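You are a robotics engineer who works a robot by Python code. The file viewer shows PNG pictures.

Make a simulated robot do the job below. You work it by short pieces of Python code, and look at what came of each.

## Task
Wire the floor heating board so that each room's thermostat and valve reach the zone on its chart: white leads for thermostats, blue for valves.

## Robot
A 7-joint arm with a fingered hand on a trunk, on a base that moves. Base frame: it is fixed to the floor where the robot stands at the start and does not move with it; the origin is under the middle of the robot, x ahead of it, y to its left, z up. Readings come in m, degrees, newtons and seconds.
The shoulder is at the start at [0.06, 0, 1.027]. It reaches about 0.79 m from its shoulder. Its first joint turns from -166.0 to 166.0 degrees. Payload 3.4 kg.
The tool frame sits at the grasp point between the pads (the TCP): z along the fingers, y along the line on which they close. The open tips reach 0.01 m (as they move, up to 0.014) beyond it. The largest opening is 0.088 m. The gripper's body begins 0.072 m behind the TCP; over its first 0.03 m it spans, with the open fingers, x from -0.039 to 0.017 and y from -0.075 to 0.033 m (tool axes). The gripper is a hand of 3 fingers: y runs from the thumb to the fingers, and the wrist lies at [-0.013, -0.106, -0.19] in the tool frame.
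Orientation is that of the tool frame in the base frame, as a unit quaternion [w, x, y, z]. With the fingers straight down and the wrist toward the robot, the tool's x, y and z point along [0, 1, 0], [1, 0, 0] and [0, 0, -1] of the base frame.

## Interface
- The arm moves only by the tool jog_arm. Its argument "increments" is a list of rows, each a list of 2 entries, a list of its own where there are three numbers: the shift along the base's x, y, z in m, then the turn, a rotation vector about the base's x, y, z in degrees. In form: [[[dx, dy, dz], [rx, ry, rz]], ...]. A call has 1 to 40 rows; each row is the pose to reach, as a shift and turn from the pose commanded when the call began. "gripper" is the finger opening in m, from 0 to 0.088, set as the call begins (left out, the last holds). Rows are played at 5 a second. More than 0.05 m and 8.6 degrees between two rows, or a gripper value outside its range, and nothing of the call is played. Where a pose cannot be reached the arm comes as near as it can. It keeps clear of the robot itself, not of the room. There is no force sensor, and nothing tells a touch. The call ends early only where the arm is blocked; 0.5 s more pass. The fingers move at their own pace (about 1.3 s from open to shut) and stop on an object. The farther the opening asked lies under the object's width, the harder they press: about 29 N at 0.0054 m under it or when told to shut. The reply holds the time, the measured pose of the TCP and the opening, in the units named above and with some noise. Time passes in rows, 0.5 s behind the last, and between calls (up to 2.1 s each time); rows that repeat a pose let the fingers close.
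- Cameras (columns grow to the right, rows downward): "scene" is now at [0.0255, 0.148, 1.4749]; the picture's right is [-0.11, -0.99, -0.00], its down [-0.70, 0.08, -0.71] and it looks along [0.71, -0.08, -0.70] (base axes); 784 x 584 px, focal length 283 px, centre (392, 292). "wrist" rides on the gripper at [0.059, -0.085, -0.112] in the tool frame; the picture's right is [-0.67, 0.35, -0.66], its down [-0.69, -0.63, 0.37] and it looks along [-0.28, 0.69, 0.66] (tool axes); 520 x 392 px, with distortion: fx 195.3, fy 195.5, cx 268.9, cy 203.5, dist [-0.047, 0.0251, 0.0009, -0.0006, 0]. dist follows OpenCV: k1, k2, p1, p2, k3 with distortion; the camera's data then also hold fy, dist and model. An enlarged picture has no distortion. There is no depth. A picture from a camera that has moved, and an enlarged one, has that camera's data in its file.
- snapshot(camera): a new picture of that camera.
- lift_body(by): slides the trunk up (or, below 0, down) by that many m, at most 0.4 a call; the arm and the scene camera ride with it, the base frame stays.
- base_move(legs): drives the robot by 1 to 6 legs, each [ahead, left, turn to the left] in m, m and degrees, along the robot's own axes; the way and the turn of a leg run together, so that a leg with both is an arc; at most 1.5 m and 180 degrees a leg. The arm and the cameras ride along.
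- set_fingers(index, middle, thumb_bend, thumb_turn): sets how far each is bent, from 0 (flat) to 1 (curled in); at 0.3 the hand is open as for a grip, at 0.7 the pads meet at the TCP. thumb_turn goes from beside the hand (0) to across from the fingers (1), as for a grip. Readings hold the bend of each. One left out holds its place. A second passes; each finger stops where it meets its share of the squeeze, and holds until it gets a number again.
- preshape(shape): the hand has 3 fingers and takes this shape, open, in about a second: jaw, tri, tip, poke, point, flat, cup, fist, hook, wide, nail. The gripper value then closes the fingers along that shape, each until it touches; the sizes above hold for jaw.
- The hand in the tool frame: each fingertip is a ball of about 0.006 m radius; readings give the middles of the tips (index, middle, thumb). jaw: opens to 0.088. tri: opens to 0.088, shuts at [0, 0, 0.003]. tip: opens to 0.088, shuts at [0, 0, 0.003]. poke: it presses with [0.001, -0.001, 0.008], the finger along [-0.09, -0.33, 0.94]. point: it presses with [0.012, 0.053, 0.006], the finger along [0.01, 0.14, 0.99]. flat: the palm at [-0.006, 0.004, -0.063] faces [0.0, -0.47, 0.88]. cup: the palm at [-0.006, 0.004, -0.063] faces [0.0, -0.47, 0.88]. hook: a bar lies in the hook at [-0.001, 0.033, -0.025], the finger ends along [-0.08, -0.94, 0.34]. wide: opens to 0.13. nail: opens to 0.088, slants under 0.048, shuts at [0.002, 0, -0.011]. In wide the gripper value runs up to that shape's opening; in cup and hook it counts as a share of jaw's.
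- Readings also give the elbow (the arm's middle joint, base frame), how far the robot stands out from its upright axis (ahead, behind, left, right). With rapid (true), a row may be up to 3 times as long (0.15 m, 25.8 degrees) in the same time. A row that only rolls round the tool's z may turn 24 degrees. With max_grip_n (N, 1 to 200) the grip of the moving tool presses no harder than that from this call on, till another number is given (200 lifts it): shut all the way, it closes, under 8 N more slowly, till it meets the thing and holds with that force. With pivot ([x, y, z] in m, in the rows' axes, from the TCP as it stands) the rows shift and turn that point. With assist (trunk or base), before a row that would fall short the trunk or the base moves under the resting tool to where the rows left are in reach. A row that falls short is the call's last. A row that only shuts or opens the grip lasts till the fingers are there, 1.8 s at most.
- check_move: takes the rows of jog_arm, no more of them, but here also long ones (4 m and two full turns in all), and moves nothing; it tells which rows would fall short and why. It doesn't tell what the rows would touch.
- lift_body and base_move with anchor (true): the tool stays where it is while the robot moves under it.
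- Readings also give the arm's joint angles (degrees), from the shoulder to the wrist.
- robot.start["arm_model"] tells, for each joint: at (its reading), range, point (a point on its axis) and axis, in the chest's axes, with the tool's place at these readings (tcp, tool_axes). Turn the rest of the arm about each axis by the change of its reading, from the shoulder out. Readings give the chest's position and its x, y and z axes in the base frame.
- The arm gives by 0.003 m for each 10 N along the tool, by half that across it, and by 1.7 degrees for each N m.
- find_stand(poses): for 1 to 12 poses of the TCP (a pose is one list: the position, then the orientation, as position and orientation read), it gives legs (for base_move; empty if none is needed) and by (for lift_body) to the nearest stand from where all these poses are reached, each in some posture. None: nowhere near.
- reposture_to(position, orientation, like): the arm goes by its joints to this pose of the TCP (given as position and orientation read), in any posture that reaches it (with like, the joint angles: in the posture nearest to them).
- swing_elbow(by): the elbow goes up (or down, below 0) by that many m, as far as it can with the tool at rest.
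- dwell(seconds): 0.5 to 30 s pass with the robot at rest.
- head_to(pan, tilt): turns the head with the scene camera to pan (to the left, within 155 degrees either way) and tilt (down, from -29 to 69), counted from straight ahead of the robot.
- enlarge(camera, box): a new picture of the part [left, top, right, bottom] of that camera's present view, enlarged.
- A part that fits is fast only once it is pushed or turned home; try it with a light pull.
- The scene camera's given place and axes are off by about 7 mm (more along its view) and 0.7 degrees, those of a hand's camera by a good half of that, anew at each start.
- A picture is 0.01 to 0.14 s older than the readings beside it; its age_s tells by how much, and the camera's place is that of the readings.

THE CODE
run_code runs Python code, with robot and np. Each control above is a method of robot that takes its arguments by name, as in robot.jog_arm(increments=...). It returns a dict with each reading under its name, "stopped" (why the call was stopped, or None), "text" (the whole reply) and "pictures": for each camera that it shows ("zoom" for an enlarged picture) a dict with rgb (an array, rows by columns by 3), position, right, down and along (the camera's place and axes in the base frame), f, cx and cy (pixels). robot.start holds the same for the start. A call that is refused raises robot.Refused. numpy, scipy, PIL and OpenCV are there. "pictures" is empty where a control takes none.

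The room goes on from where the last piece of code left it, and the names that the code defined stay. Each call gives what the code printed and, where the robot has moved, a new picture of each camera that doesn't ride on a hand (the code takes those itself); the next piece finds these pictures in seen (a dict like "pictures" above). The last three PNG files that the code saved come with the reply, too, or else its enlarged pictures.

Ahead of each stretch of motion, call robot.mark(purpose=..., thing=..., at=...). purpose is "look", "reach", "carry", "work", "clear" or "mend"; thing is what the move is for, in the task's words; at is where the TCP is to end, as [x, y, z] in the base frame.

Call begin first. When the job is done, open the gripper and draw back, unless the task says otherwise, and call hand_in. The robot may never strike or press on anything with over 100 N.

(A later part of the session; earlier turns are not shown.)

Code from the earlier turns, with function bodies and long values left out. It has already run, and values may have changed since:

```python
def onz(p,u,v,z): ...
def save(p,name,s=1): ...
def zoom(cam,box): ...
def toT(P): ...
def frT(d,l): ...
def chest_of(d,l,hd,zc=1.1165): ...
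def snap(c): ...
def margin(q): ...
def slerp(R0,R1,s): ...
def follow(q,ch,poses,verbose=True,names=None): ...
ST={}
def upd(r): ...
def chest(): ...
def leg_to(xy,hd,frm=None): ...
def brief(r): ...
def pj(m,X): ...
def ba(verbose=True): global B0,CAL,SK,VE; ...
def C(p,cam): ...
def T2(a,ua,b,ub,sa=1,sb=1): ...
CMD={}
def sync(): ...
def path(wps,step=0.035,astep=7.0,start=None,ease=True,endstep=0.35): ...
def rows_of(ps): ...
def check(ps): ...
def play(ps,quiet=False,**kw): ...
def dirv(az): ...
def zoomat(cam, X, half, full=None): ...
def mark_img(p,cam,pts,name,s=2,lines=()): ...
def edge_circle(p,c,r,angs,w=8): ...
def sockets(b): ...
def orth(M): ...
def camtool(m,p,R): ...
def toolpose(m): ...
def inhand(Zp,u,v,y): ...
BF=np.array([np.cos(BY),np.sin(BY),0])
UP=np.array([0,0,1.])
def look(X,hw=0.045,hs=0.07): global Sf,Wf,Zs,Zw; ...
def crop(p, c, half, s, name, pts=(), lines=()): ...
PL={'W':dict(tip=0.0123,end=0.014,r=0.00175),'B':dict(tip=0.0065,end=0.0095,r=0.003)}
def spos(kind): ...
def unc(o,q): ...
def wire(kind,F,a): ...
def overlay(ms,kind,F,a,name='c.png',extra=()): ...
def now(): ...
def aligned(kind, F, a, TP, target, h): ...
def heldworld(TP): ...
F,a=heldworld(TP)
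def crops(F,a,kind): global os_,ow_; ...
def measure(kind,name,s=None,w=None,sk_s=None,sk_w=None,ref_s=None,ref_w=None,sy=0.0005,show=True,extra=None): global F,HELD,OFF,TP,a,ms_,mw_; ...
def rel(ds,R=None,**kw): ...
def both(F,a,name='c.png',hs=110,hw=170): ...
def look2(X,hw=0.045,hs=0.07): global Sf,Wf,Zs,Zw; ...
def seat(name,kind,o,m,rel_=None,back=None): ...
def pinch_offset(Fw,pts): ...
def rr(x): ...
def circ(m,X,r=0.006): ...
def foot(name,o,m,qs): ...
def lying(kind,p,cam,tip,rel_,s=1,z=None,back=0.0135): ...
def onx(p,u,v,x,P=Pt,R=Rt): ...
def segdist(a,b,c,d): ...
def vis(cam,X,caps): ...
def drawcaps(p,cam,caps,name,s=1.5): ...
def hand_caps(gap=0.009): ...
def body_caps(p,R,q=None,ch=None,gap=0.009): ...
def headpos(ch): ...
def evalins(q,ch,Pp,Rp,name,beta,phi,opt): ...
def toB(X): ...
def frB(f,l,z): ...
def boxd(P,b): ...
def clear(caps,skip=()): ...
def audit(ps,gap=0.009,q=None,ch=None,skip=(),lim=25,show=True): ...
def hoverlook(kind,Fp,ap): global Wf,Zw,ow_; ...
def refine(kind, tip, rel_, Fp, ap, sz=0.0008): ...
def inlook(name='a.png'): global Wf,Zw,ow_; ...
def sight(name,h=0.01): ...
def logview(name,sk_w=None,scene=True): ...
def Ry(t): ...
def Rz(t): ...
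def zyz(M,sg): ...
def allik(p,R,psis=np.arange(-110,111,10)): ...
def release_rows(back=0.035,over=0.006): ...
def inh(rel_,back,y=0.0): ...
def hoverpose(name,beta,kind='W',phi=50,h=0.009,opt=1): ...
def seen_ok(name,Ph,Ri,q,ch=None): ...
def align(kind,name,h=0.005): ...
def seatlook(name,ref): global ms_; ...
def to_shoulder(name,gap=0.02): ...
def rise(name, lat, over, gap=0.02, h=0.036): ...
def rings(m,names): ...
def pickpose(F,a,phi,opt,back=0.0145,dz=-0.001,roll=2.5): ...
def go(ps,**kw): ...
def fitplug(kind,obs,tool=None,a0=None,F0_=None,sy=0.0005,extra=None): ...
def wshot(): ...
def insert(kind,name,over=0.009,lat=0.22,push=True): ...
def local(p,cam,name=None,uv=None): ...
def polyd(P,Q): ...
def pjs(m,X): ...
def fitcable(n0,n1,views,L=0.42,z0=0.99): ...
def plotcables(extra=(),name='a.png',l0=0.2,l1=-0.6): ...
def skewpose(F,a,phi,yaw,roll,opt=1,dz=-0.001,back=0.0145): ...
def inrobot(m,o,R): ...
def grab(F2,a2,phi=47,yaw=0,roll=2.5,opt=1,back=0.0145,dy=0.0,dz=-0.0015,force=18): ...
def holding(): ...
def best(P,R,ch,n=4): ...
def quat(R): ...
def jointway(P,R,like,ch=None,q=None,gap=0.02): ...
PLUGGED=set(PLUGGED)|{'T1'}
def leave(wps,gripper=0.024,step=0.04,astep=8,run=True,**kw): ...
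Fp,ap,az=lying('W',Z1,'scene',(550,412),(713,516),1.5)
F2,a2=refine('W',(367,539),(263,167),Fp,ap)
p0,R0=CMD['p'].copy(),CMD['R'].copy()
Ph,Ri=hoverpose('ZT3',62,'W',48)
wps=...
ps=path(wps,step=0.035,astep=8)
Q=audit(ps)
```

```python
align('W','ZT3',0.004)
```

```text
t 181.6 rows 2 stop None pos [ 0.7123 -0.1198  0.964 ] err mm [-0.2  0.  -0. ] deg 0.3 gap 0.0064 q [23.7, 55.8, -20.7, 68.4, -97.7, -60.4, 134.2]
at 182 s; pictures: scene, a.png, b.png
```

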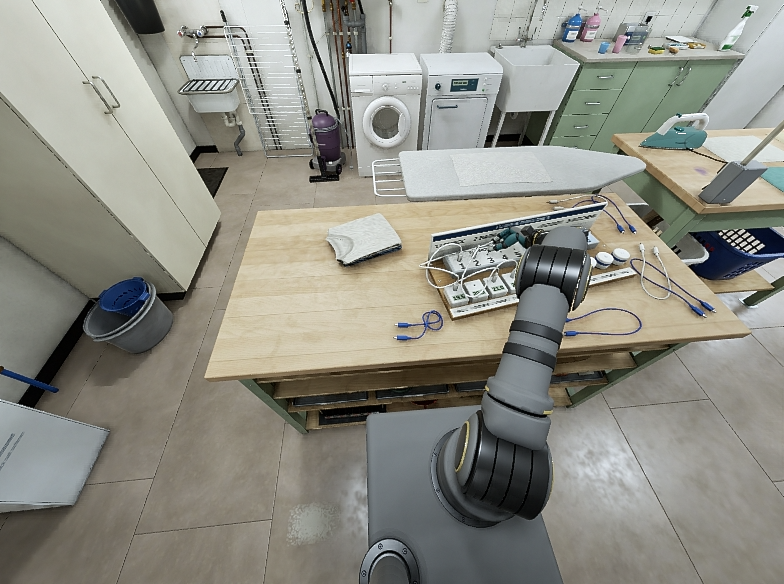

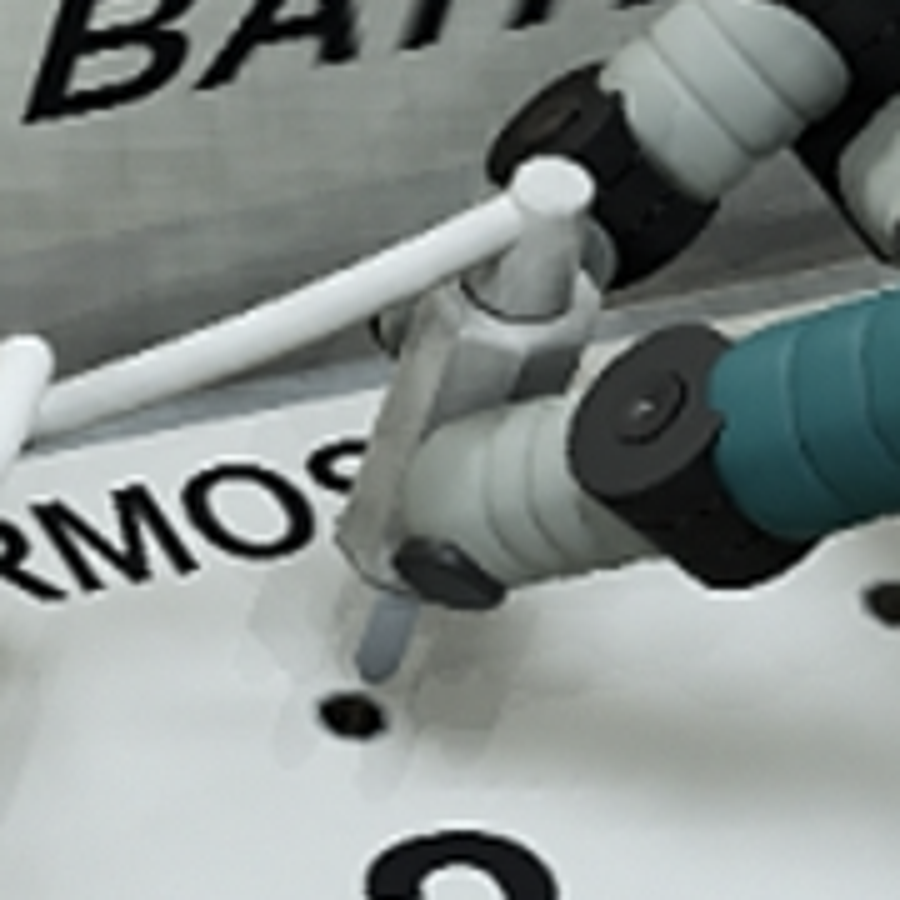

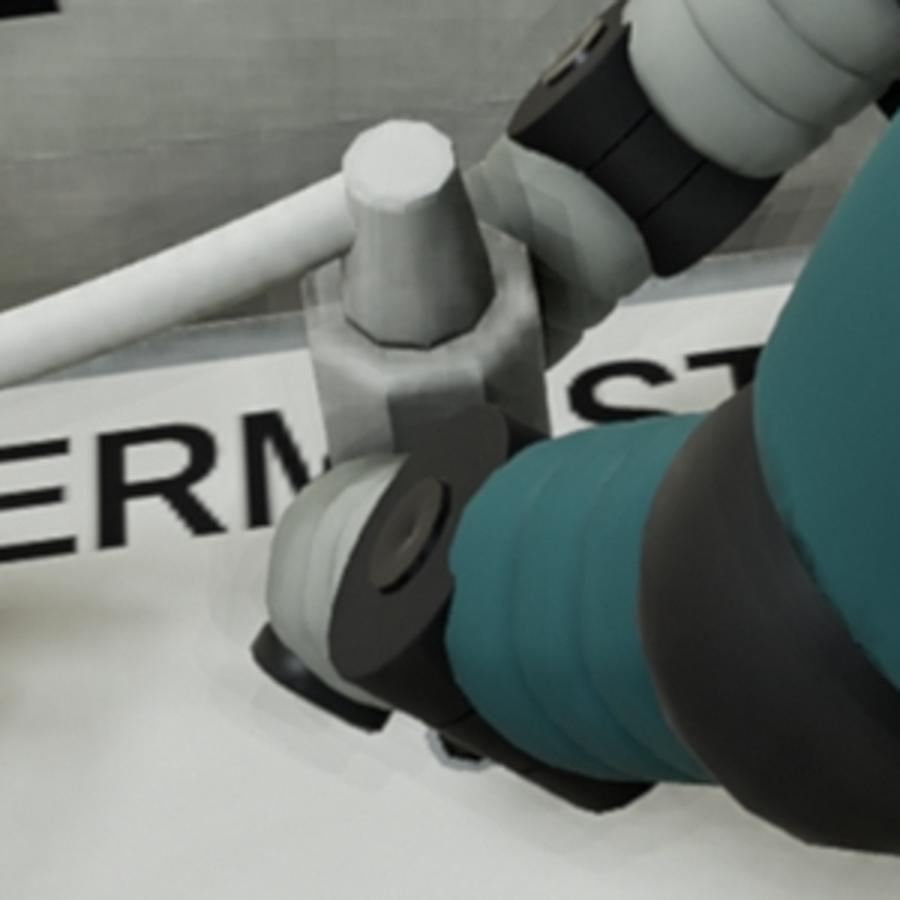

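```python
measure('W','ZT3',s=dict(tip=(378,662),rel=(553,186),back=(528,288)),w=dict(rel=(398,165),back=(418,298)),sk_w=(471,731),sk_s=(352,716),sy=0.0012,show=False)
robot.mark(purpose='work',thing='white plug into zone 3 thermostat socket',at=(CMD['p']-UP*0.018).tolist())
E=F+PL['W']['end']*a-SK['ZT3']
if np.hypot(*E[:2])<0.002:
    ok=insert('W','ZT3');print(ok);seatlook('ZT3','ZT4')
```

```text
scene socket shift mm [-0.0054  0.0453]
wrist socket shift mm [-1.0194  1.5209]
res [ 0.3  0.2  1.6  0.2 -1.7  0.2 -0.   0.6 -0.2 -1.1  0.2  0.2  0.5] sd mm [0.38 0.15 0.33]
axis in tool [-0.7125  0.0744  0.6977] phi 45.8 pinch behind face 0.0152 outward 0.0008
pin end - socket mm [ 0.61   -0.6208  3.4827] axis [ 0.0106 -0.0017 -0.9999]
t 183.2 rows 5 stop None pos [ 0.7117 -0.1216  0.9567] err mm [-0.2 -2.4  2.2] deg 0.3 gap 0.0063 q [24.0, 56.7, -20.3, 68.5, -97.1, -60.1, 133.2]
entered: moved [-0.6 -1.8 -7.3] asked [-0.61    0.6208 -9.4827]
t 184.7 rows 6 stop None pos [ 0.7122 -0.1191  0.9449] err mm [ 0.4 -1.9  7.4] deg 0.3 gap 0.0047 q [24.2, 58.3, -19.7, 68.3, -95.8, -59.4, 131.5]
pushed: moved [  0.5   2.5 -11.8] asked [ -0.0596   1.9791 -17.    ] [[0.0009, 0.0087, 0.0028], [-0.0072, -0.0024, -0.0489], [-0.0007, -0.0094, 0.0025]]
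True
scene SOCKET NOT FOUND
at 185 s; pictures: scene, b.png, a.png
```

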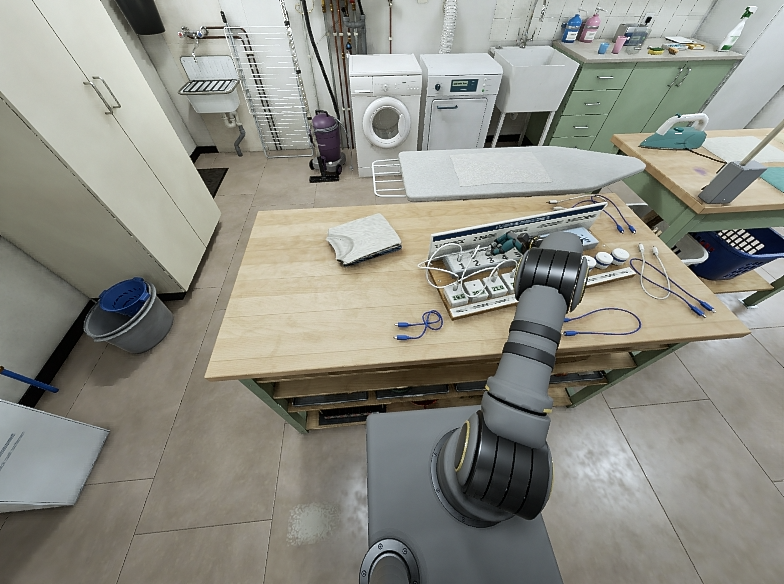

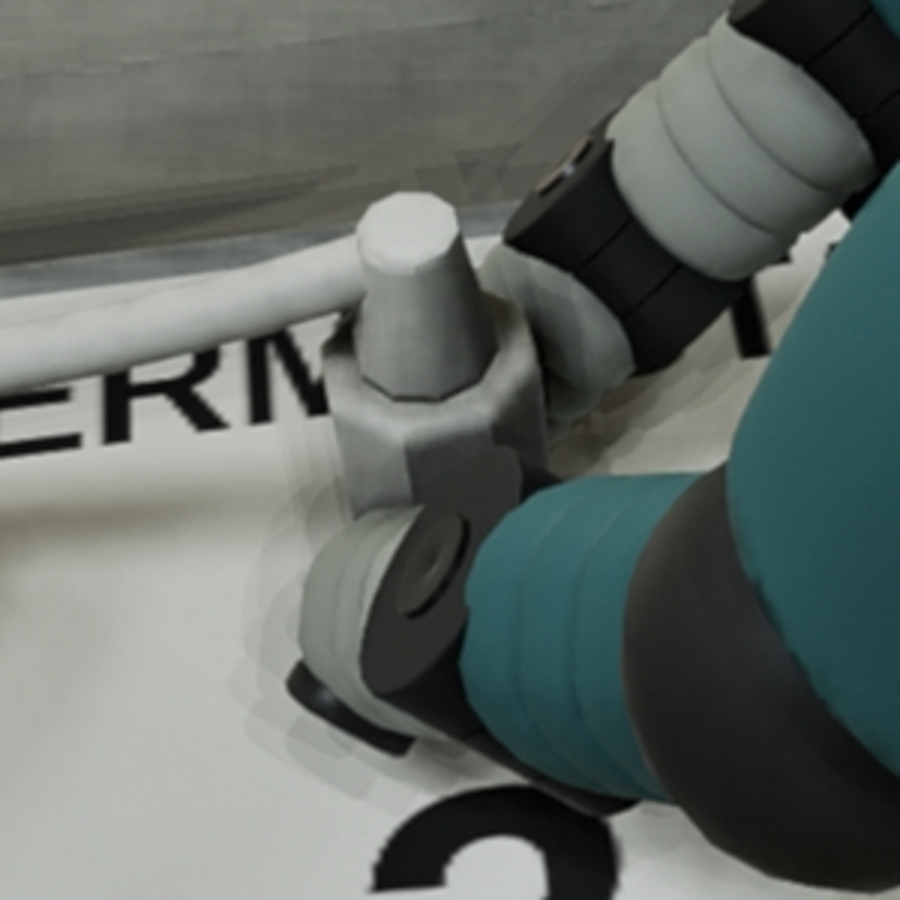

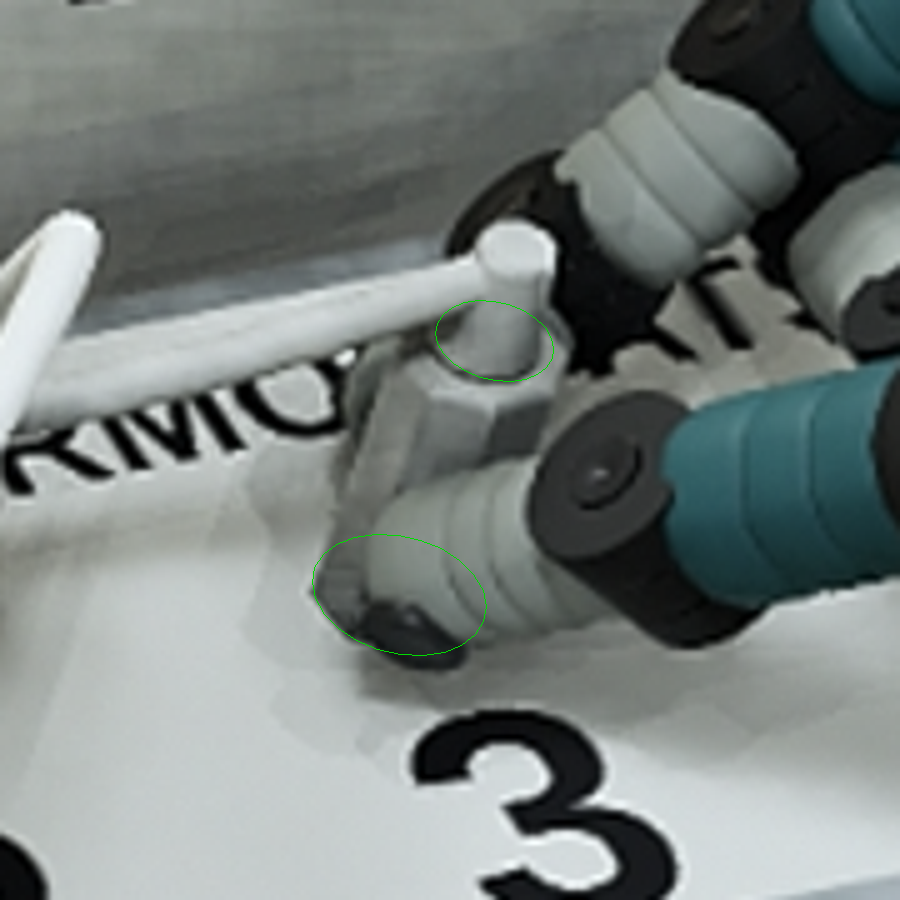

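```python
PLUGGED.add('ZT3')
Za=zoom('scene',[530,175,680,287]);save(Za,'a.png',1.6)
Zb=zoom('scene',[590,225,750,344]);save(Zb,'b.png',1.6)
Zc=zoom('scene',[520,120,784,400]);save(Zc,'c.png',1.6)
for n in('T2','T5','ZT4','ZT5','V1','V5','ZV1','ZV5'): print(n,toT(SK[n]))
print('sign ends',toT(frB(0.047,0.08,1)),toT(frB(0.047,-0.512,1)),'board corners',[toT(frB(f,l,1)) for f in(-0.167,0.056) for l in (0.087,-0.516)])
print(robot.start.keys()); print({k:ST[k] for k in ST if 'stand' in k or 'out' in k})
```

```text
T2 [ 0.1881 -0.693 ]
T5 [ 0.2207 -0.8672]
ZT4 [ 0.3059 -0.8055]
ZT5 [ 0.3144 -0.8508]
V1 [ 0.2208 -0.9326]
V5 [ 0.2643 -1.1652]
ZV1 [ 0.3261 -0.912 ]
ZV5 [ 0.36   -1.0933]
sign ends [ 0.312  -0.5824] [ 0.4209 -1.1643] board corners [array([ 0.1003, -0.615 ]), array([ 0.2113, -1.2076]), array([ 0.3195, -0.5739]), array([ 0.4305, -1.1666])]
dict_keys(['stopped', 'text', 'time_s', 'position', 'orientation', 'finger_gap', 'shape', 'bend', 'fingertips', 'joint angles', 'elbow', 'trunk travel left (down, up)', 'robot x, y, heading', 'stands out', 'chest position', 'chest axes', 'head pan, tilt', 'pictures', 'arm_model'])
{'stands out': [0.635, 0.26, 0.267, 0.348], "joints allow a turn about the tool's z of": [30.0, -40.0]}
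at 185 s; pictures: a.png, b.png, c.png
```

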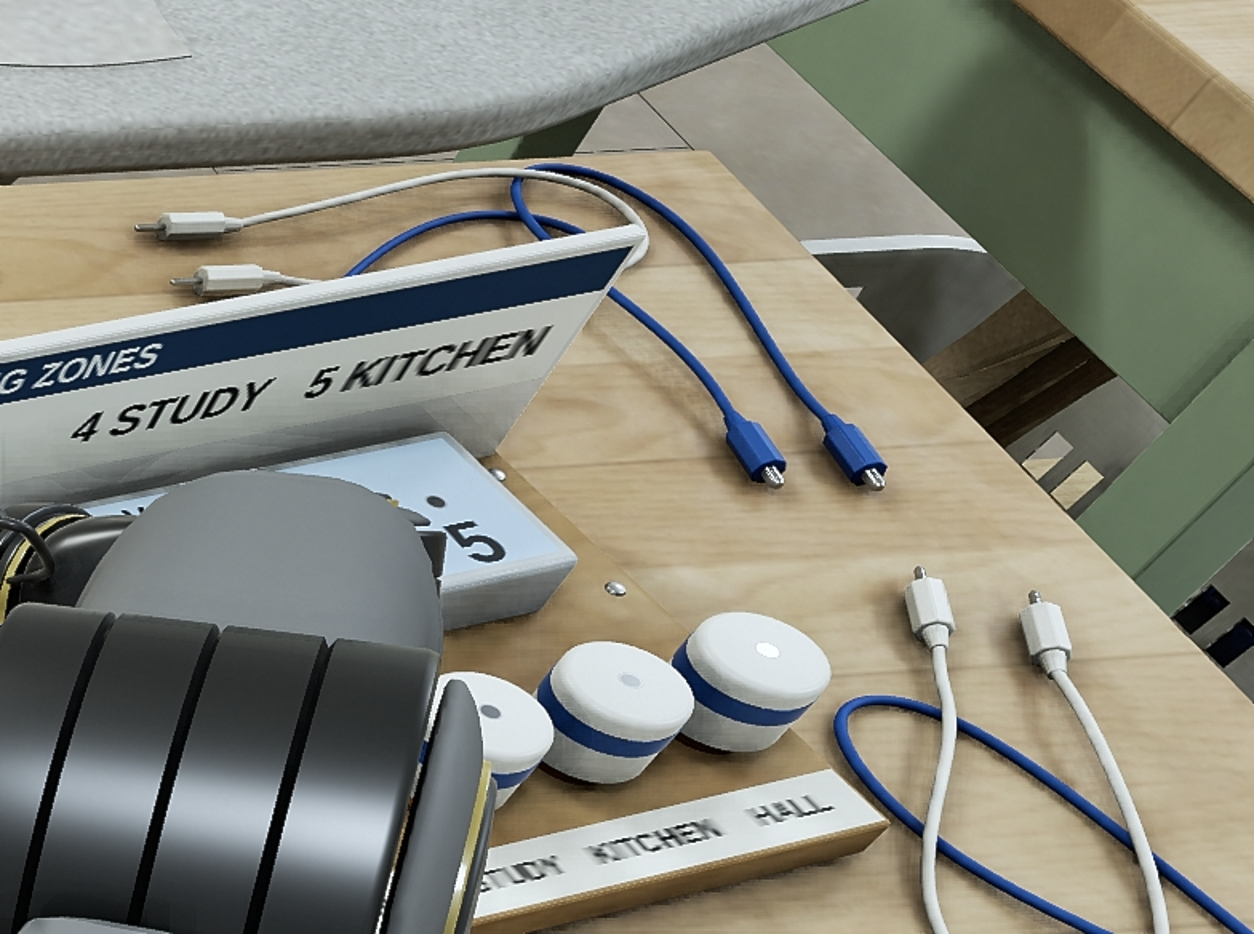

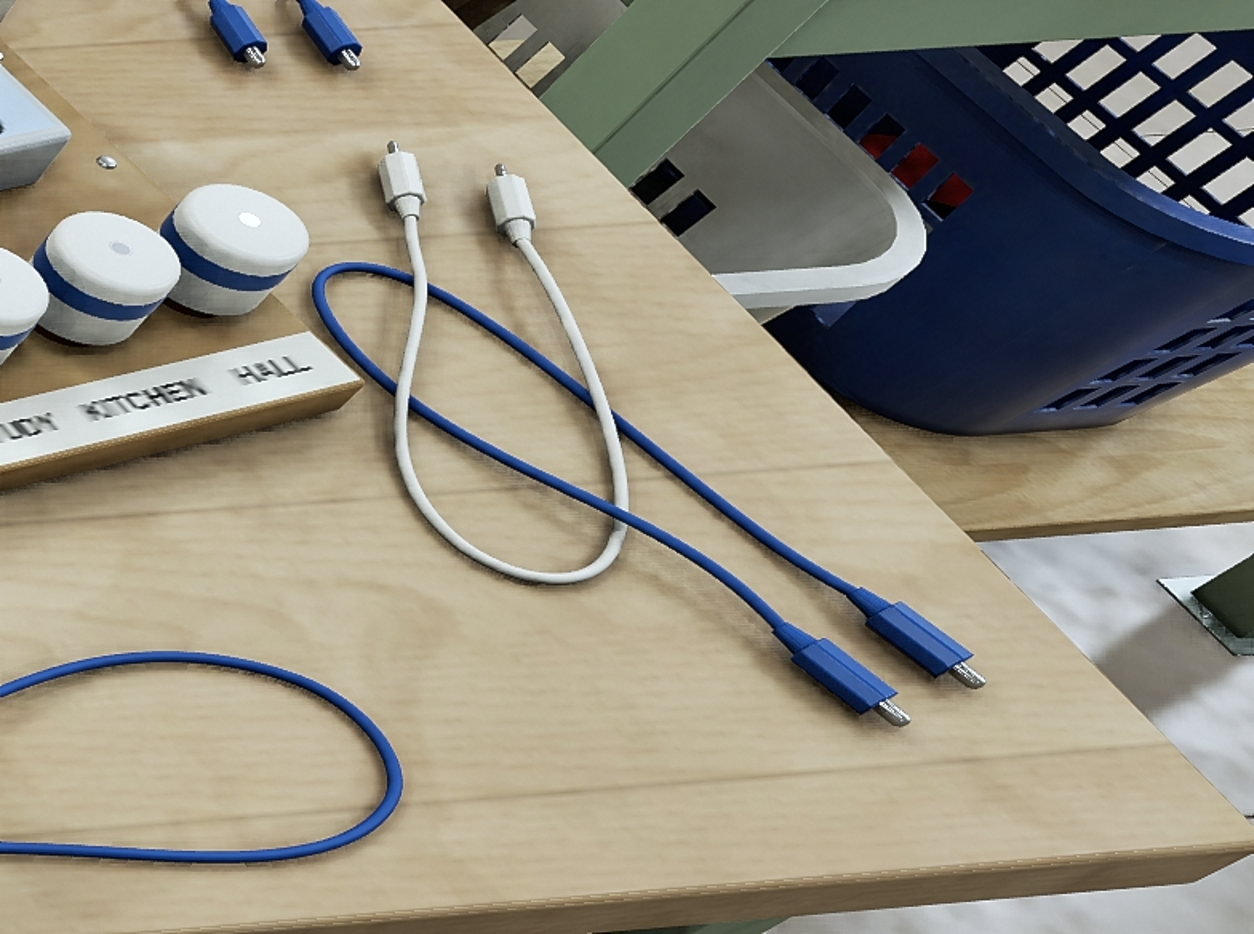

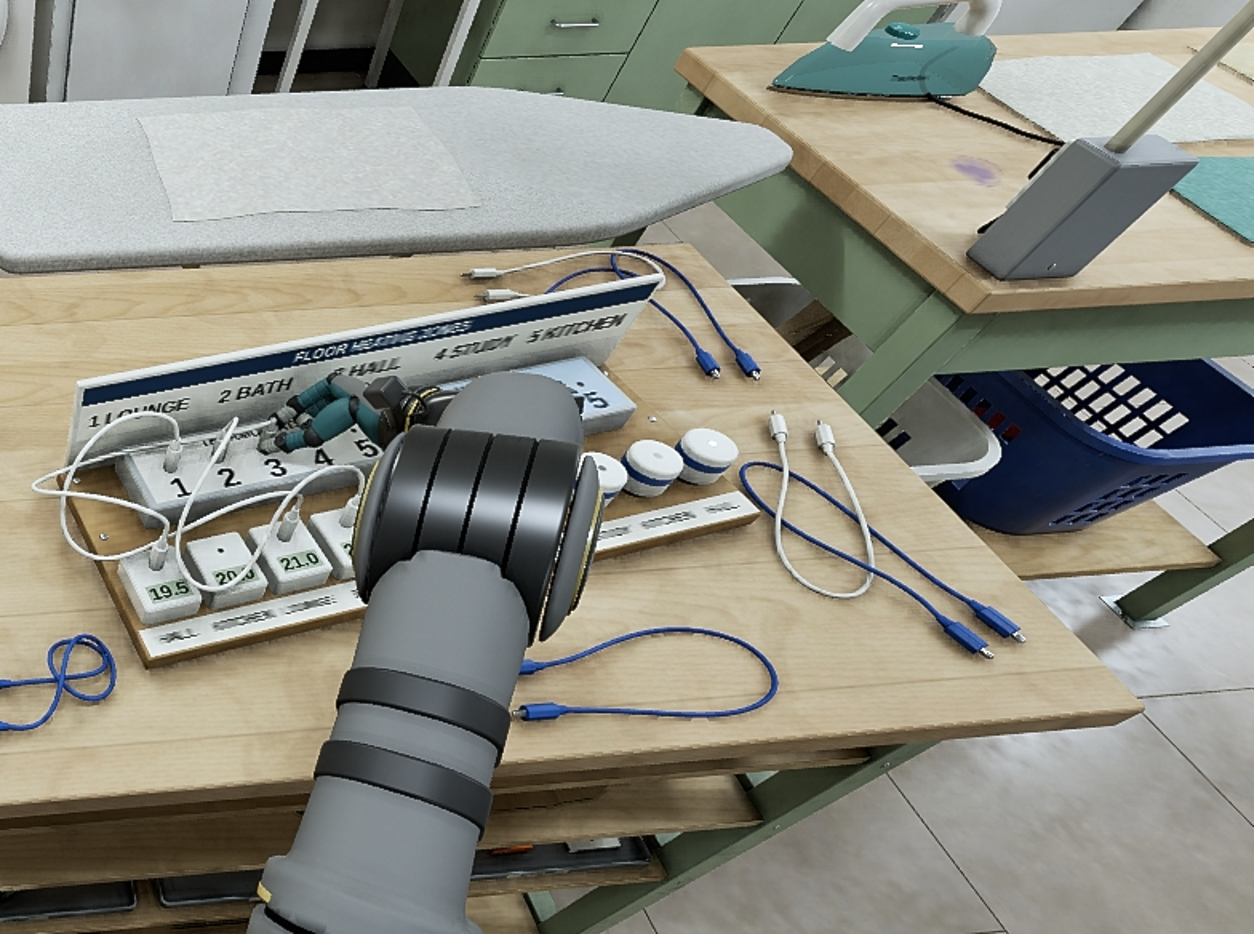

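```python
L_={}
L_['W5L']=lying('W',Zb,'scene',(392,147),(409,214),1.6)
L_['W5R']=lying('W',Zb,'scene',(500,170),(523,241),1.6)
L_['B3L']=lying('B',Zb,'scene',(902,718),(778,629),1.6)
L_['B3R']=lying('B',Zb,'scene',(978,681),(852,593),1.6)
L_['B4L']=lying('B',Za,'scene',(775,481),(729,412),1.6)
L_['B4R']=lying('B',Za,'scene',(877,483),(826,415),1.6)
L_['W4far']=lying('W',Za,'scene',(139,228),(243,224),1.6)
L_['W4near']=lying('W',Za,'scene',(175,282),(279,277),1.6)
m=C(Zc,'scene')
for nm,uv,z in(('t2 corner',(970,292),0.9),('t2 back corner',(688,47),0.9),('t2 front far',(1254,278),0.9),('t2 foot',(1135,615),0.0),('t1 corner',(1143,706),0.88),('t1 back corner',(686,243),0.88)):
    print(nm,toT(onz(m,uv[0]/1.6,uv[1]/1.6,z)))
def rate(P,R,c,psis=(-30,-15,0,15,30),sg=None):
    o,Cc=c;s=[(margin(q).min()-0.15*abs(psi),q) for psi,q in allik(Cc.T@(P-o),Cc.T@R,np.array(psis)) if q[1]>-10 and (sg is None or q[5]*sg>0)]
    if not s: return -99,None
    return max(s,key=lambda x:x[0])
def visv(name,Ph,Ri,q,c):
    caps=body_caps(Ph,Ri,q,c);h=headpos(c);return min(vis(h,SK[name]+UP*s,caps)[0] for s in(0,0.01,0.058))
def stands(poses,hover=None,ds=np.arange(-0.44,-0.22,0.03),ls=np.arange(-1.3,-0.55,0.04),hds=(15.5,),n=8,sg=None):
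    out=[]
    for d in ds:
        for l in ls:
            for hd in hds:
                c=chest_of(d,l,hd,1.1067);r=[rate(P,R,c,sg=sg) for P,R in poses]
                if min(x[0] for x in r)<5: continue
                v=None
                if hover:
                    nm,kind,betas=hover;bs=[]
                    for b in betas:
                        Ph,Ri=hoverpose(nm,b,kind,48);mm,q=rate(Ph,Ri,c,sg=sg)
                        if mm>5:
                            vv=visv(nm,Ph,Ri,q,c)
                            if vv>5: bs.append((round(mm),b,vv))
                    if not bs: continue
                    v=max(bs)
                out.append((min([x[0] for x in r]+([v[0]] if v else [])),round(d,3),round(l,3),hd,[round(x[0]) for x in r],v))
    out.sort(key=lambda x:-x[0])
    for o in out[:n]: print('%.0f'%o[0],float(o[1]),float(o[2]),*o[3:])
    return out
Pp,Rp=pickpose(*L_['W5L'][:2],47,1)
o=stands([(Pp,Rp)],('T5','W',(50,65,80)))
```

```text
len 0.0436 (model 0.0483) az -9.1 face [ 0.9009 -0.6375  0.886 ] table [ 0.3405 -1.3117]
len 0.0451 (model 0.0483) az -8.1 face [ 0.8935 -0.6782  0.886 ] table [ 0.3225 -1.3489]
len 0.0426 (model 0.0425) az -142.5 face [ 0.6337 -0.7122  0.886 ] table [ 0.0631 -1.312 ]
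len 0.0431 (model 0.0425) az -142.6 face [ 0.6564 -0.7461  0.886 ] table [ 0.0758 -1.3508]
len 0.0450 (model 0.0425) az -172.4 face [ 0.9676 -0.5974  0.886 ] table [ 0.4156 -1.291 ]
len 0.0442 (model 0.0425) az -170.7 face [ 0.9741 -0.6391  0.886 ] table [ 0.4106 -1.3328]
len 0.0498 (model 0.0483) az 104.7 face [ 1.0977 -0.3733  0.886 ] table [ 0.6009 -1.1099]
len 0.0490 (model 0.0483) az 105.5 face [ 1.0579 -0.3831  0.886 ] table [ 0.56   -1.1087]
t2 corner [ 0.5062 -1.6386]
t2 back corner [ 1.1156 -1.6656]
t2 front far [ 0.5057 -1.9831]
t2 foot [ 0.5988 -2.8896]
t1 corner [ 0.0053 -1.4083]
t1 back corner [ 0.6507 -1.4029]
53 -0.38 -1.18 15.5 [53] (58, 80, np.float64(5.6))
49 -0.38 -1.14 15.5 [49] (57, 80, np.float64(6.2))
49 -0.41 -1.22 15.5 [49] (64, 80, np.float64(6.4))
48 -0.35 -1.14 15.5 [56] (48, 80, np.float64(5.1))
45 -0.35 -1.1 15.5 [52] (45, 80, np.float64(5.6))
44 -0.41 -1.18 15.5 [44] (67, 80, np.float64(6.7))
43 -0.35 -1.06 15.5 [45] (43, 80, np.float64(5.5))
40 -0.38 -1.1 15.5 [40] (54, 80, np.float64(6.4))
at 185 s; pictures: none, as the robot has not moved
```

```python
st=(-0.35,-1.08);c2=chest_of(*st,15.5,1.1067);D=np.r_[c2[0][:2]-chest()[0][:2],0];print(D)
tgt=Pp+UP*0.19-D
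ps=leave([(tgt,Rp)],run=False,skip=('ZT3',));Q=audit(ps,gap=0.02,skip=('ZT3',));print(check(ps))
Ph,Ri=hoverpose('T5',78,'W',48)
o=follow(Q[-1],c2,[(Pp+UP*0.19,Rp),(Pp,Rp),(Pp+UP*0.1-0.1*BF,slerp(Rp,Ri,0.4)),(Ph-0.08*BF+UP*0.04,Ri),(Ph,Ri)])
seen_ok('T5',Ph,Ri,o[-1][0],c2);print(clear(body_caps(Ph-UP*0.025,Ri,o[-1][0],c2)))
```

```text
[ 0.1002 -0.5017  0.    ]
rows 22 end q [ 14.  56. -38.  50. -93. -67.  42.] err 0.0000 margin 33 max dq 7 min|q6| 59 {'ctl': (3.4, 'tip', 0), 'sign': (15.2, 'finger', 0), 'plugT4': (24.5, 'flange', 0)}
rows 22 end q [ 14.  56. -38.  50. -93. -67.  42.] err 0.0000 margin 33 max dq 7 min|q6| 59 {'ctl': (3.4, 'tip', 0), 'sign': (15.2, 'finger', 0), 'plugT4': (24.5, 'flange', 0)}
every row is in reach
fingertips at the last pose, as now bent (base frame): [[0.786, -0.126, 1.075], [0.755, -0.132, 1.118], [0.784, -0.144, 1.076]]
   0 [ 14.  56. -39.  50. -92. -67.  42.] err 0.0000 0.0000 m 48 elbow [ 0.46 -0.6   1.23]
   1 [ 17.  73. -30.  53. -81. -58.  19.] err 0.0000 0.0000 m 45 elbow [ 0.49 -0.61  1.16]
   2 [ 19.  55. -37.  67. -93. -75.  65.] err 0.0000 0.0000 m 40 elbow [ 0.46 -0.62  1.23]
   3 [-28.  18. -21. 126. -64. -37. 106.] err 0.0000 0.0000 m 21 elbow [ 0.32 -0.51  1.34]
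   4 [-25.  37. -19. 104. -65. -38. 112.] err 0.0000 0.0000 m 32 elbow [ 0.38 -0.47  1.29]
vis [(np.float64(11.4), 'finger'), (np.float64(5.6), 'tip'), (np.float64(13.4), 'finger')]
{'board': (33.8, 'tip'), 'ctl': (23.9, 'mid'), 'sign': (107.6, 'finger'), 'therm': (7.6, 'tip'), 'valves': (4.3, 'mid'), 'table': (51.1, 'tip'), 'shirt': (369.5, 'tip'), 'iron': (403.4, 'finger'), 'plugT3': (104.1, 'tip'), 'plugT1': (222.0, 'tip'), 'plugT4': (45.5, 'tip'), 'plugZT3': (113.1, 'tip'), 'plugZT1': (190.8, 'tip'), 'plugZT2': (150.1, 'tip')}
at 185 s; pictures: scene
```

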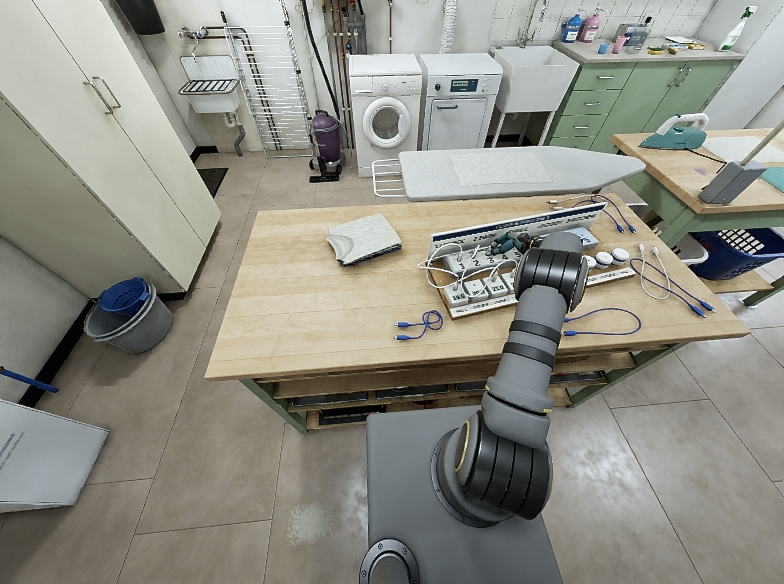

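```python
for st in((-0.35,-1.0),(-0.38,-1.04),(-0.35,-1.08),(-0.38,-1.12)):
    c2=chest_of(*st,15.5,1.1067);print(st,'pick',round(rate(Pp,Rp,c2,sg=-1)[0]))
    for b in(30,45,55,65,75):
        Ph,Ri=hoverpose('T5',b,'W',48);mm,q=rate(Ph,Ri,c2,sg=-1)
        if q is None: print('  ',b,None);continue
        cl=clear(body_caps(Ph-UP*0.025,Ri,q,c2));print('  ',b,round(mm),np.round(q),'vis',[vis(headpos(c2),SK['T5']+UP*s,body_caps(Ph,Ri,q,c2)) for s in(0,0.01)],cl['valves'])
```

```text
(-0.35, -1.0) pick -99
   30 27 [-19.  27.   0. 120.  44. -30.  35.] vis [(np.float64(-15.7), 'j6'), (np.float64(-11.3), 'j6')] (-3.0, 'mid')
   45 26 [-11.  27.   0. 121.   2. -25.  60.] vis [(np.float64(7.9), 'finger'), (np.float64(2.0), 'finger')] (-3.1, 'mid')
   55 29 [ -6.  28.   0. 118. -28. -26.  79.] vis [(np.float64(8.7), 'finger'), (np.float64(2.6), 'finger')] (-3.1, 'mid')
   65 33 [ -2.  30.   0. 114. -54. -30.  95.] vis [(np.float64(10.3), 'finger'), (np.float64(4.5), 'finger')] (-0.0, 'mid')
   75 39 [  2.  34.   0. 108. -74. -36. 106.] vis [(np.float64(11.9), 'tip'), (np.float64(5.4), 'tip')] (3.7, 'mid')
(-0.38, -1.04) pick -99
   30 38 [-23.  33.   0. 109.  57. -29.  24.] vis [(np.float64(-26.5), 'j6'), (np.float64(-21.6), 'j6')] (-3.0, 'mid')
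   45 36 [-16.  32.   0. 111.  14. -21.  51.] vis [(np.float64(5.0), 'j6'), (np.float64(2.4), 'finger')] (-3.1, 'mid')
   55 38 [-12.  33.   0. 109. -21. -21.  76.] vis [(np.float64(9.7), 'finger'), (np.float64(3.3), 'finger')] (-3.1, 'mid')
   65 42 [ -7.  35.   0. 105. -51. -25.  97.] vis [(np.float64(10.8), 'finger'), (np.float64(4.6), 'finger')] (-0.0, 'mid')
   75 48 [ -4.  39.   0.  99. -74. -31. 111.] vis [(np.float64(12.8), 'finger'), (np.float64(6.2), 'tip')] (3.7, 'mid')
(-0.35, -1.08) pick 49
   30 35 [-31.  32.   0. 112.  65. -33.  22.] vis [(np.float64(-21.5), 'wrist'), (np.float64(-17.1), 'flange')] (-3.0, 'mid')
   45 32 [-24.  30.   0. 115.  28. -24.  43.] vis [(np.float64(-3.3), 'j6'), (np.float64(-0.4), 'finger')] (-3.1, 'mid')
   55 33 [-19.  30.   0. 114.  -3. -22.  64.] vis [(np.float64(8.5), 'finger'), (np.float64(2.1), 'finger')] (-3.1, 'mid')
   65 36 [-14.  32.   0. 111. -35. -24.  86.] vis [(np.float64(9.1), 'finger'), (np.float64(2.9), 'finger')] (-0.0, 'mid')
   75 41 [-10.  35.   0. 106. -61. -29. 102.] vis [(np.float64(10.8), 'finger'), (np.float64(5.1), 'finger')] (3.7, 'mid')
(-0.38, -1.12) pick 47
   30 48 [-33.  39.   0.  99.  76. -33.  11.] vis [(np.float64(-28.7), 'wrist'), (np.float64(-24.4), 'flange')] (-3.0, 'mid')
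   45 44 [-27.  37.   0. 103.  43. -21.  30.] vis [(np.float64(-16.4), 'j6'), (np.float64(-13.3), 'j6')] (-3.1, 'mid')
   55 45 [-23.  37.   0. 102.   7. -17.  56.] vis [(np.float64(9.3), 'finger'), (np.float64(3.5), 'finger')] (-3.1, 'mid')
   65 47 [-18.  38.   0. 100. -34. -18.  87.] vis [(np.float64(10.2), 'finger'), (np.float64(3.7), 'finger')] (-0.0, 'mid')
   75 52 [-15.  41.   0.  95. -64. -24. 109.] vis [(np.float64(11.5), 'finger'), (np.float64(5.3), 'finger')] (3.7, 'mid')
at 185 s; pictures: none, as the robot has not moved
```

```python
st=(-0.35,-1.08);c2=chest_of(*st,15.5,1.1067);D=np.r_[c2[0][:2]-chest()[0][:2],0];tgt=Pp+UP*0.19-D
robot.mark(purpose='clear',thing='white plug in zone 3',at=tgt.tolist())
ps=leave([(tgt,Rp)],skip=('ZT3',))
Sf=snap('scene');save(zoomat('scene',SK['ZT2']-0.04*BF,0.17,Sf),'c.png',1.5)
robot.mark(purpose='reach',thing='white lead for the STUDY thermostat',at=(Pp+UP*0.03).tolist())
r=upd(robot.base_move(legs=[leg_to(frT(*st),15.5)]));brief(r);now()
Sf=snap('scene');Z1=zoomat('scene',L_['W5L'][0]-[0.08,0.02,0],0.22,Sf);save(Z1,'a.png',1.5)
```

```text
rows 22 end q [ 14.  56. -38.  50. -93. -67.  42.] err 0.0000 margin 33 max dq 7 min|q6| 59 {'ctl': (3.4, 'tip', 0), 'sign': (15.2, 'finger', 0), 'plugT4': (24.5, 'flange', 0)}
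t 189.6 rows 22 stop None pos [ 0.7843 -0.1354  1.0763] err mm [-0.2 -2.1 -1.1] deg 0.4 gap 0.0257 q [21.5, 52.2, -20.8, 50.1, -107.1, -61.1, 42.5]
t 192.7 stop None pos [0.8821, -0.651, 1.0779] gap 0.0257 q [21.5, 52.2, -20.8, 50.0, -107.1, -61.1, 42.6] chest [0.1742, -0.6055, 1.108] hd 14.8
at 193 s; pictures: scene, c.png, a.png
```

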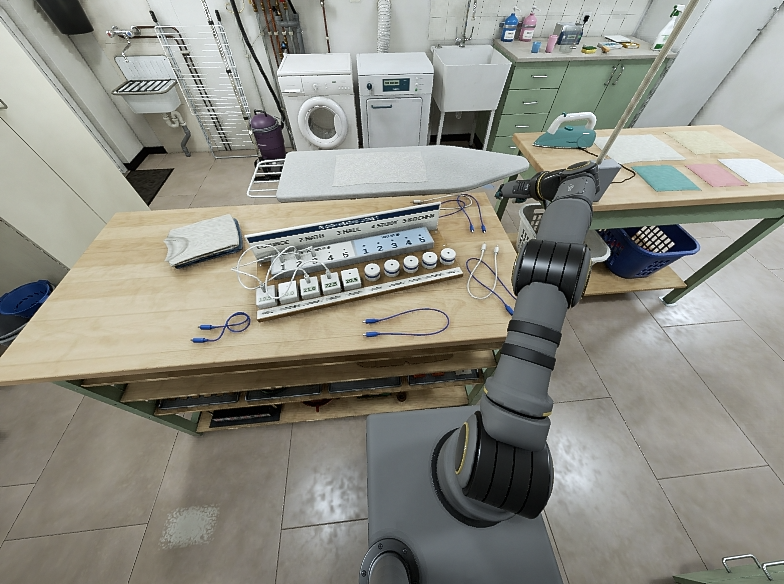

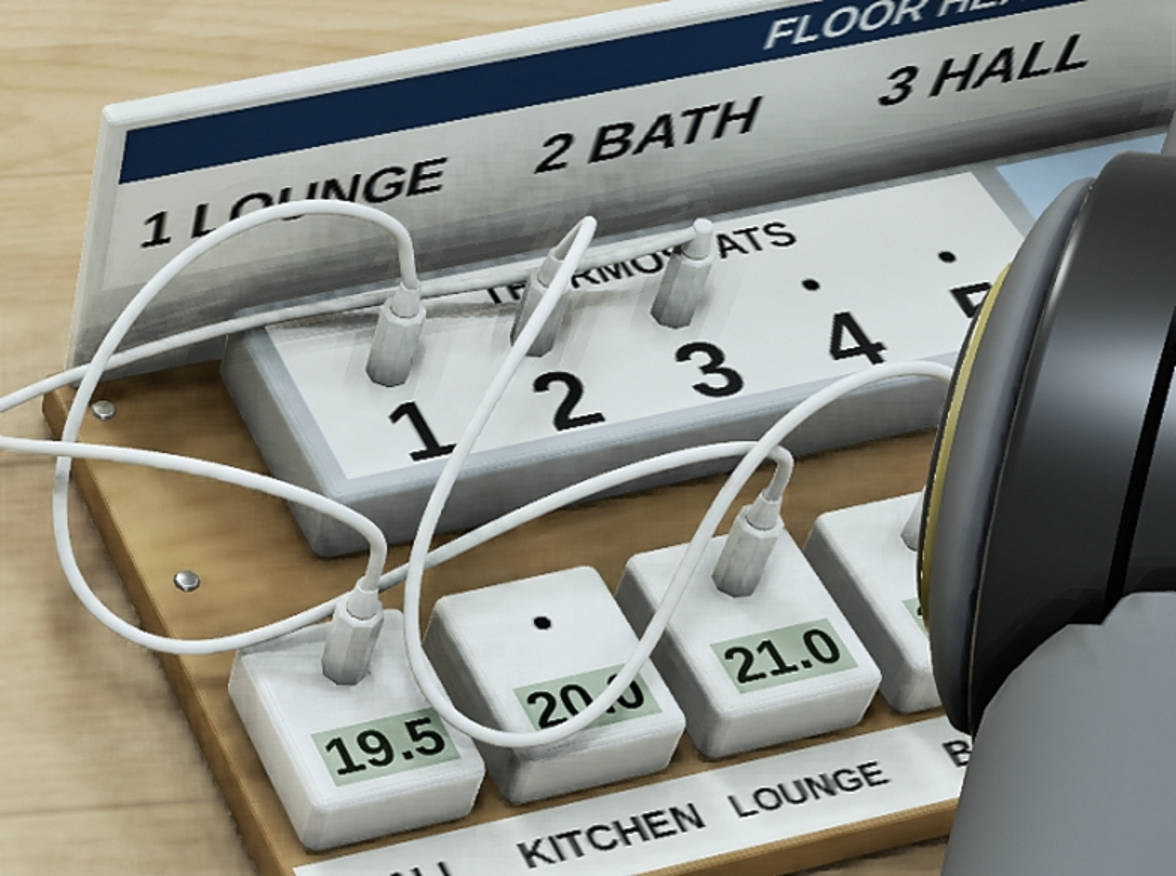

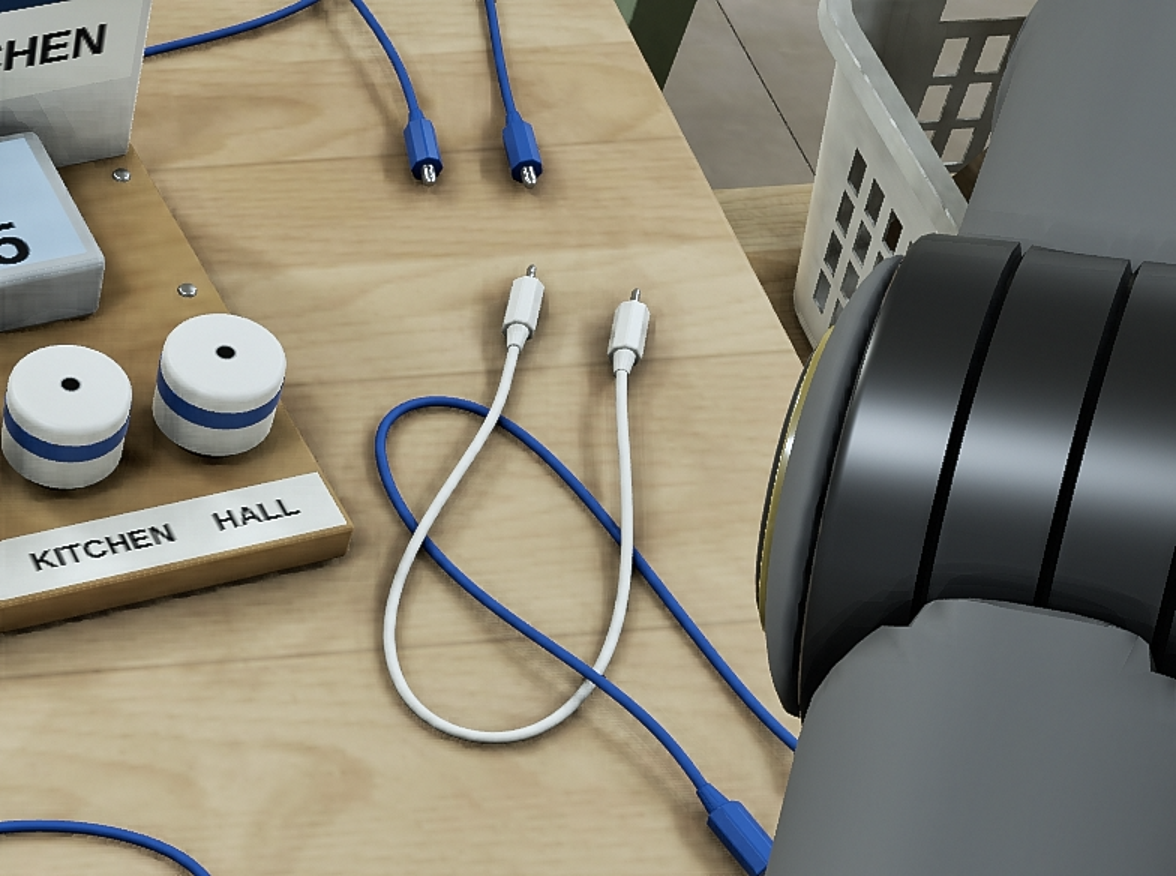

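```python
FL,aL,_=lying('W',Z1,'scene',(532,270),(514,345),1.5)
FR,aR,_=lying('W',Z1,'scene',(636,294),(622,370),1.5)
L_['B4L']=lying('B',Z1,'scene',(430,178),(415,112),1.5)
L_['B4R']=lying('B',Z1,'scene',(529,180),(512,112),1.5)
Za=zoom('scene',[400,175,510,257]);save(Za,'a.png',1.6)
Zb=zoom('scene',[470,110,784,345]);save(Zb,'b.png',1.6)
```

```text
len 0.0454 (model 0.0483) az -9.8 face [ 0.9008 -0.6371  0.886 ] table [ 0.3405 -1.3113]
len 0.0450 (model 0.0483) az -9.3 face [ 0.8943 -0.6776  0.886 ] table [ 0.3234 -1.3486]
len 0.0423 (model 0.0425) az -171.1 face [ 0.9668 -0.5974  0.886 ] table [ 0.4147 -1.2907]
len 0.0436 (model 0.0425) az -171.7 face [ 0.9736 -0.6378  0.886 ] table [ 0.4105 -1.3315]
at 193 s; pictures: a.png, b.png
```

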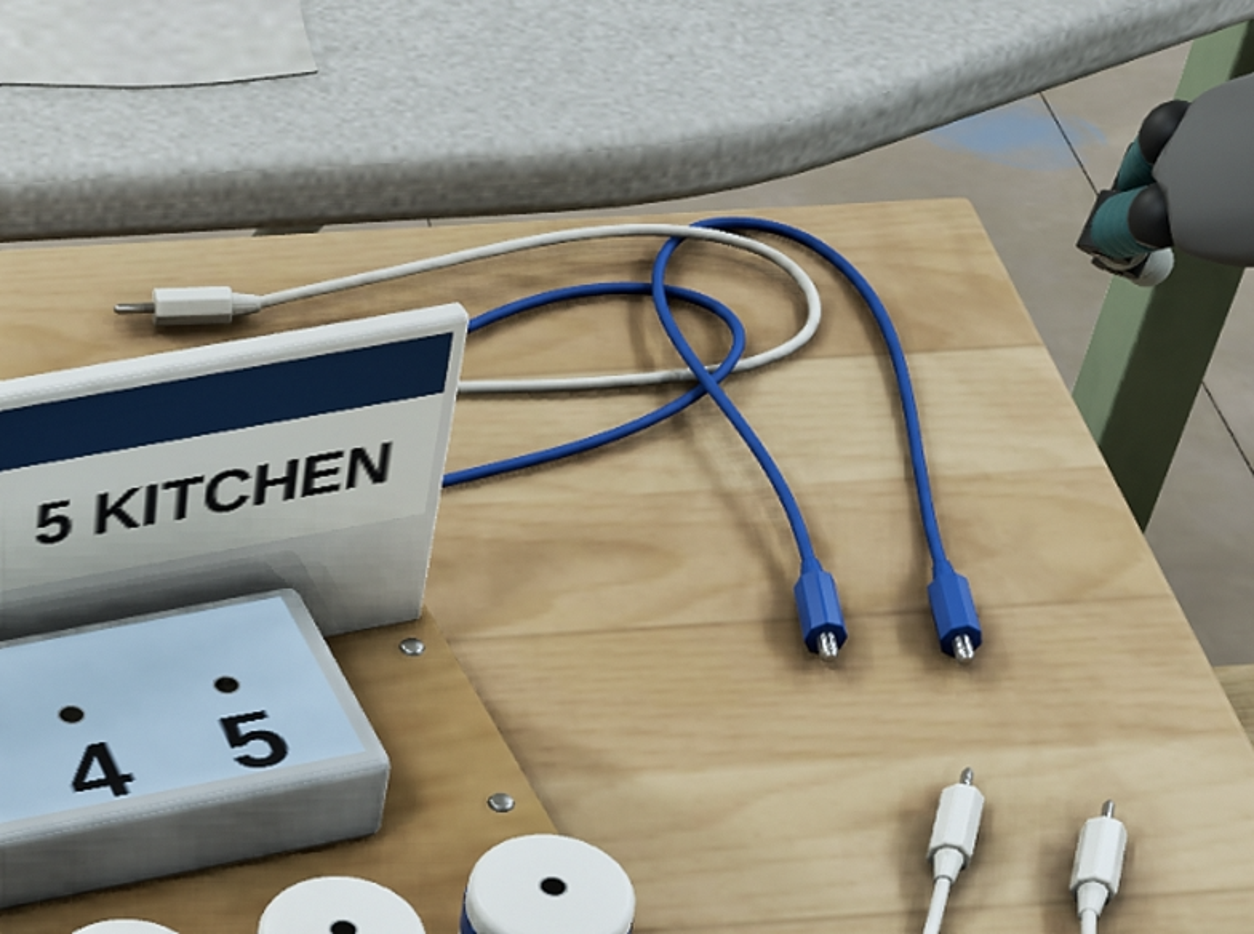

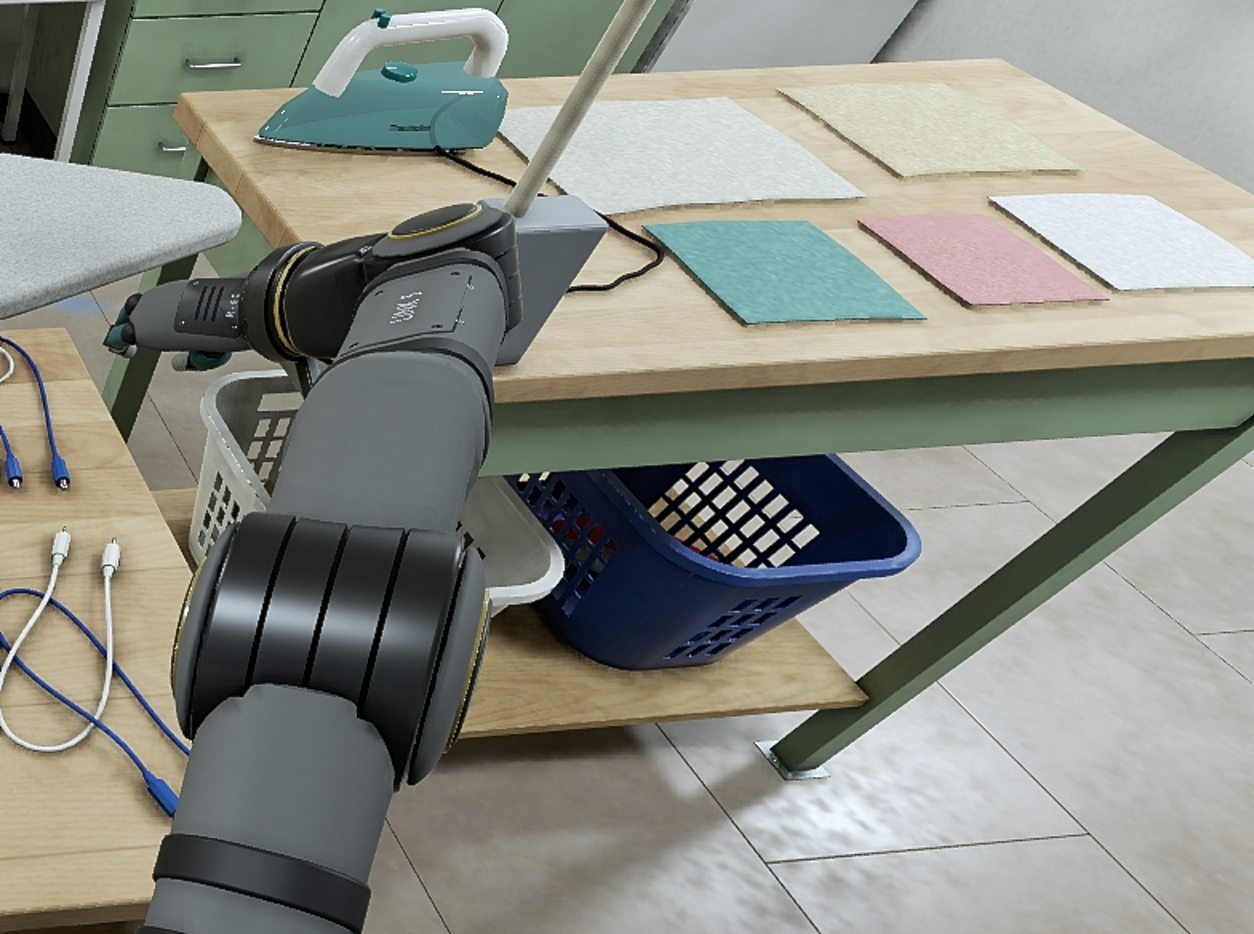

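```python
Fp,ap=FL,aL;Pp,Rp=pickpose(Fp,ap,47,1)
ps=path([(Pp+UP*0.03,Rp)],step=0.035);audit(ps);go(ps);hoverlook('W',Fp,ap)
```

```text
rows 7 end q [ 19.  65. -21.  58. -90. -53.  21.] err 0.0000 margin 50 max dq 4 min|q6| 53 {}
t 194.6 rows 7 stop None pos [ 0.8847 -0.6339  0.9186] err mm [0.  0.5 1.2] deg 0.4 gap 0.0257 q [22.0, 64.5, -14.1, 57.5, -95.6, -50.0, 20.9]
at 195 s; pictures: scene, a.png
```

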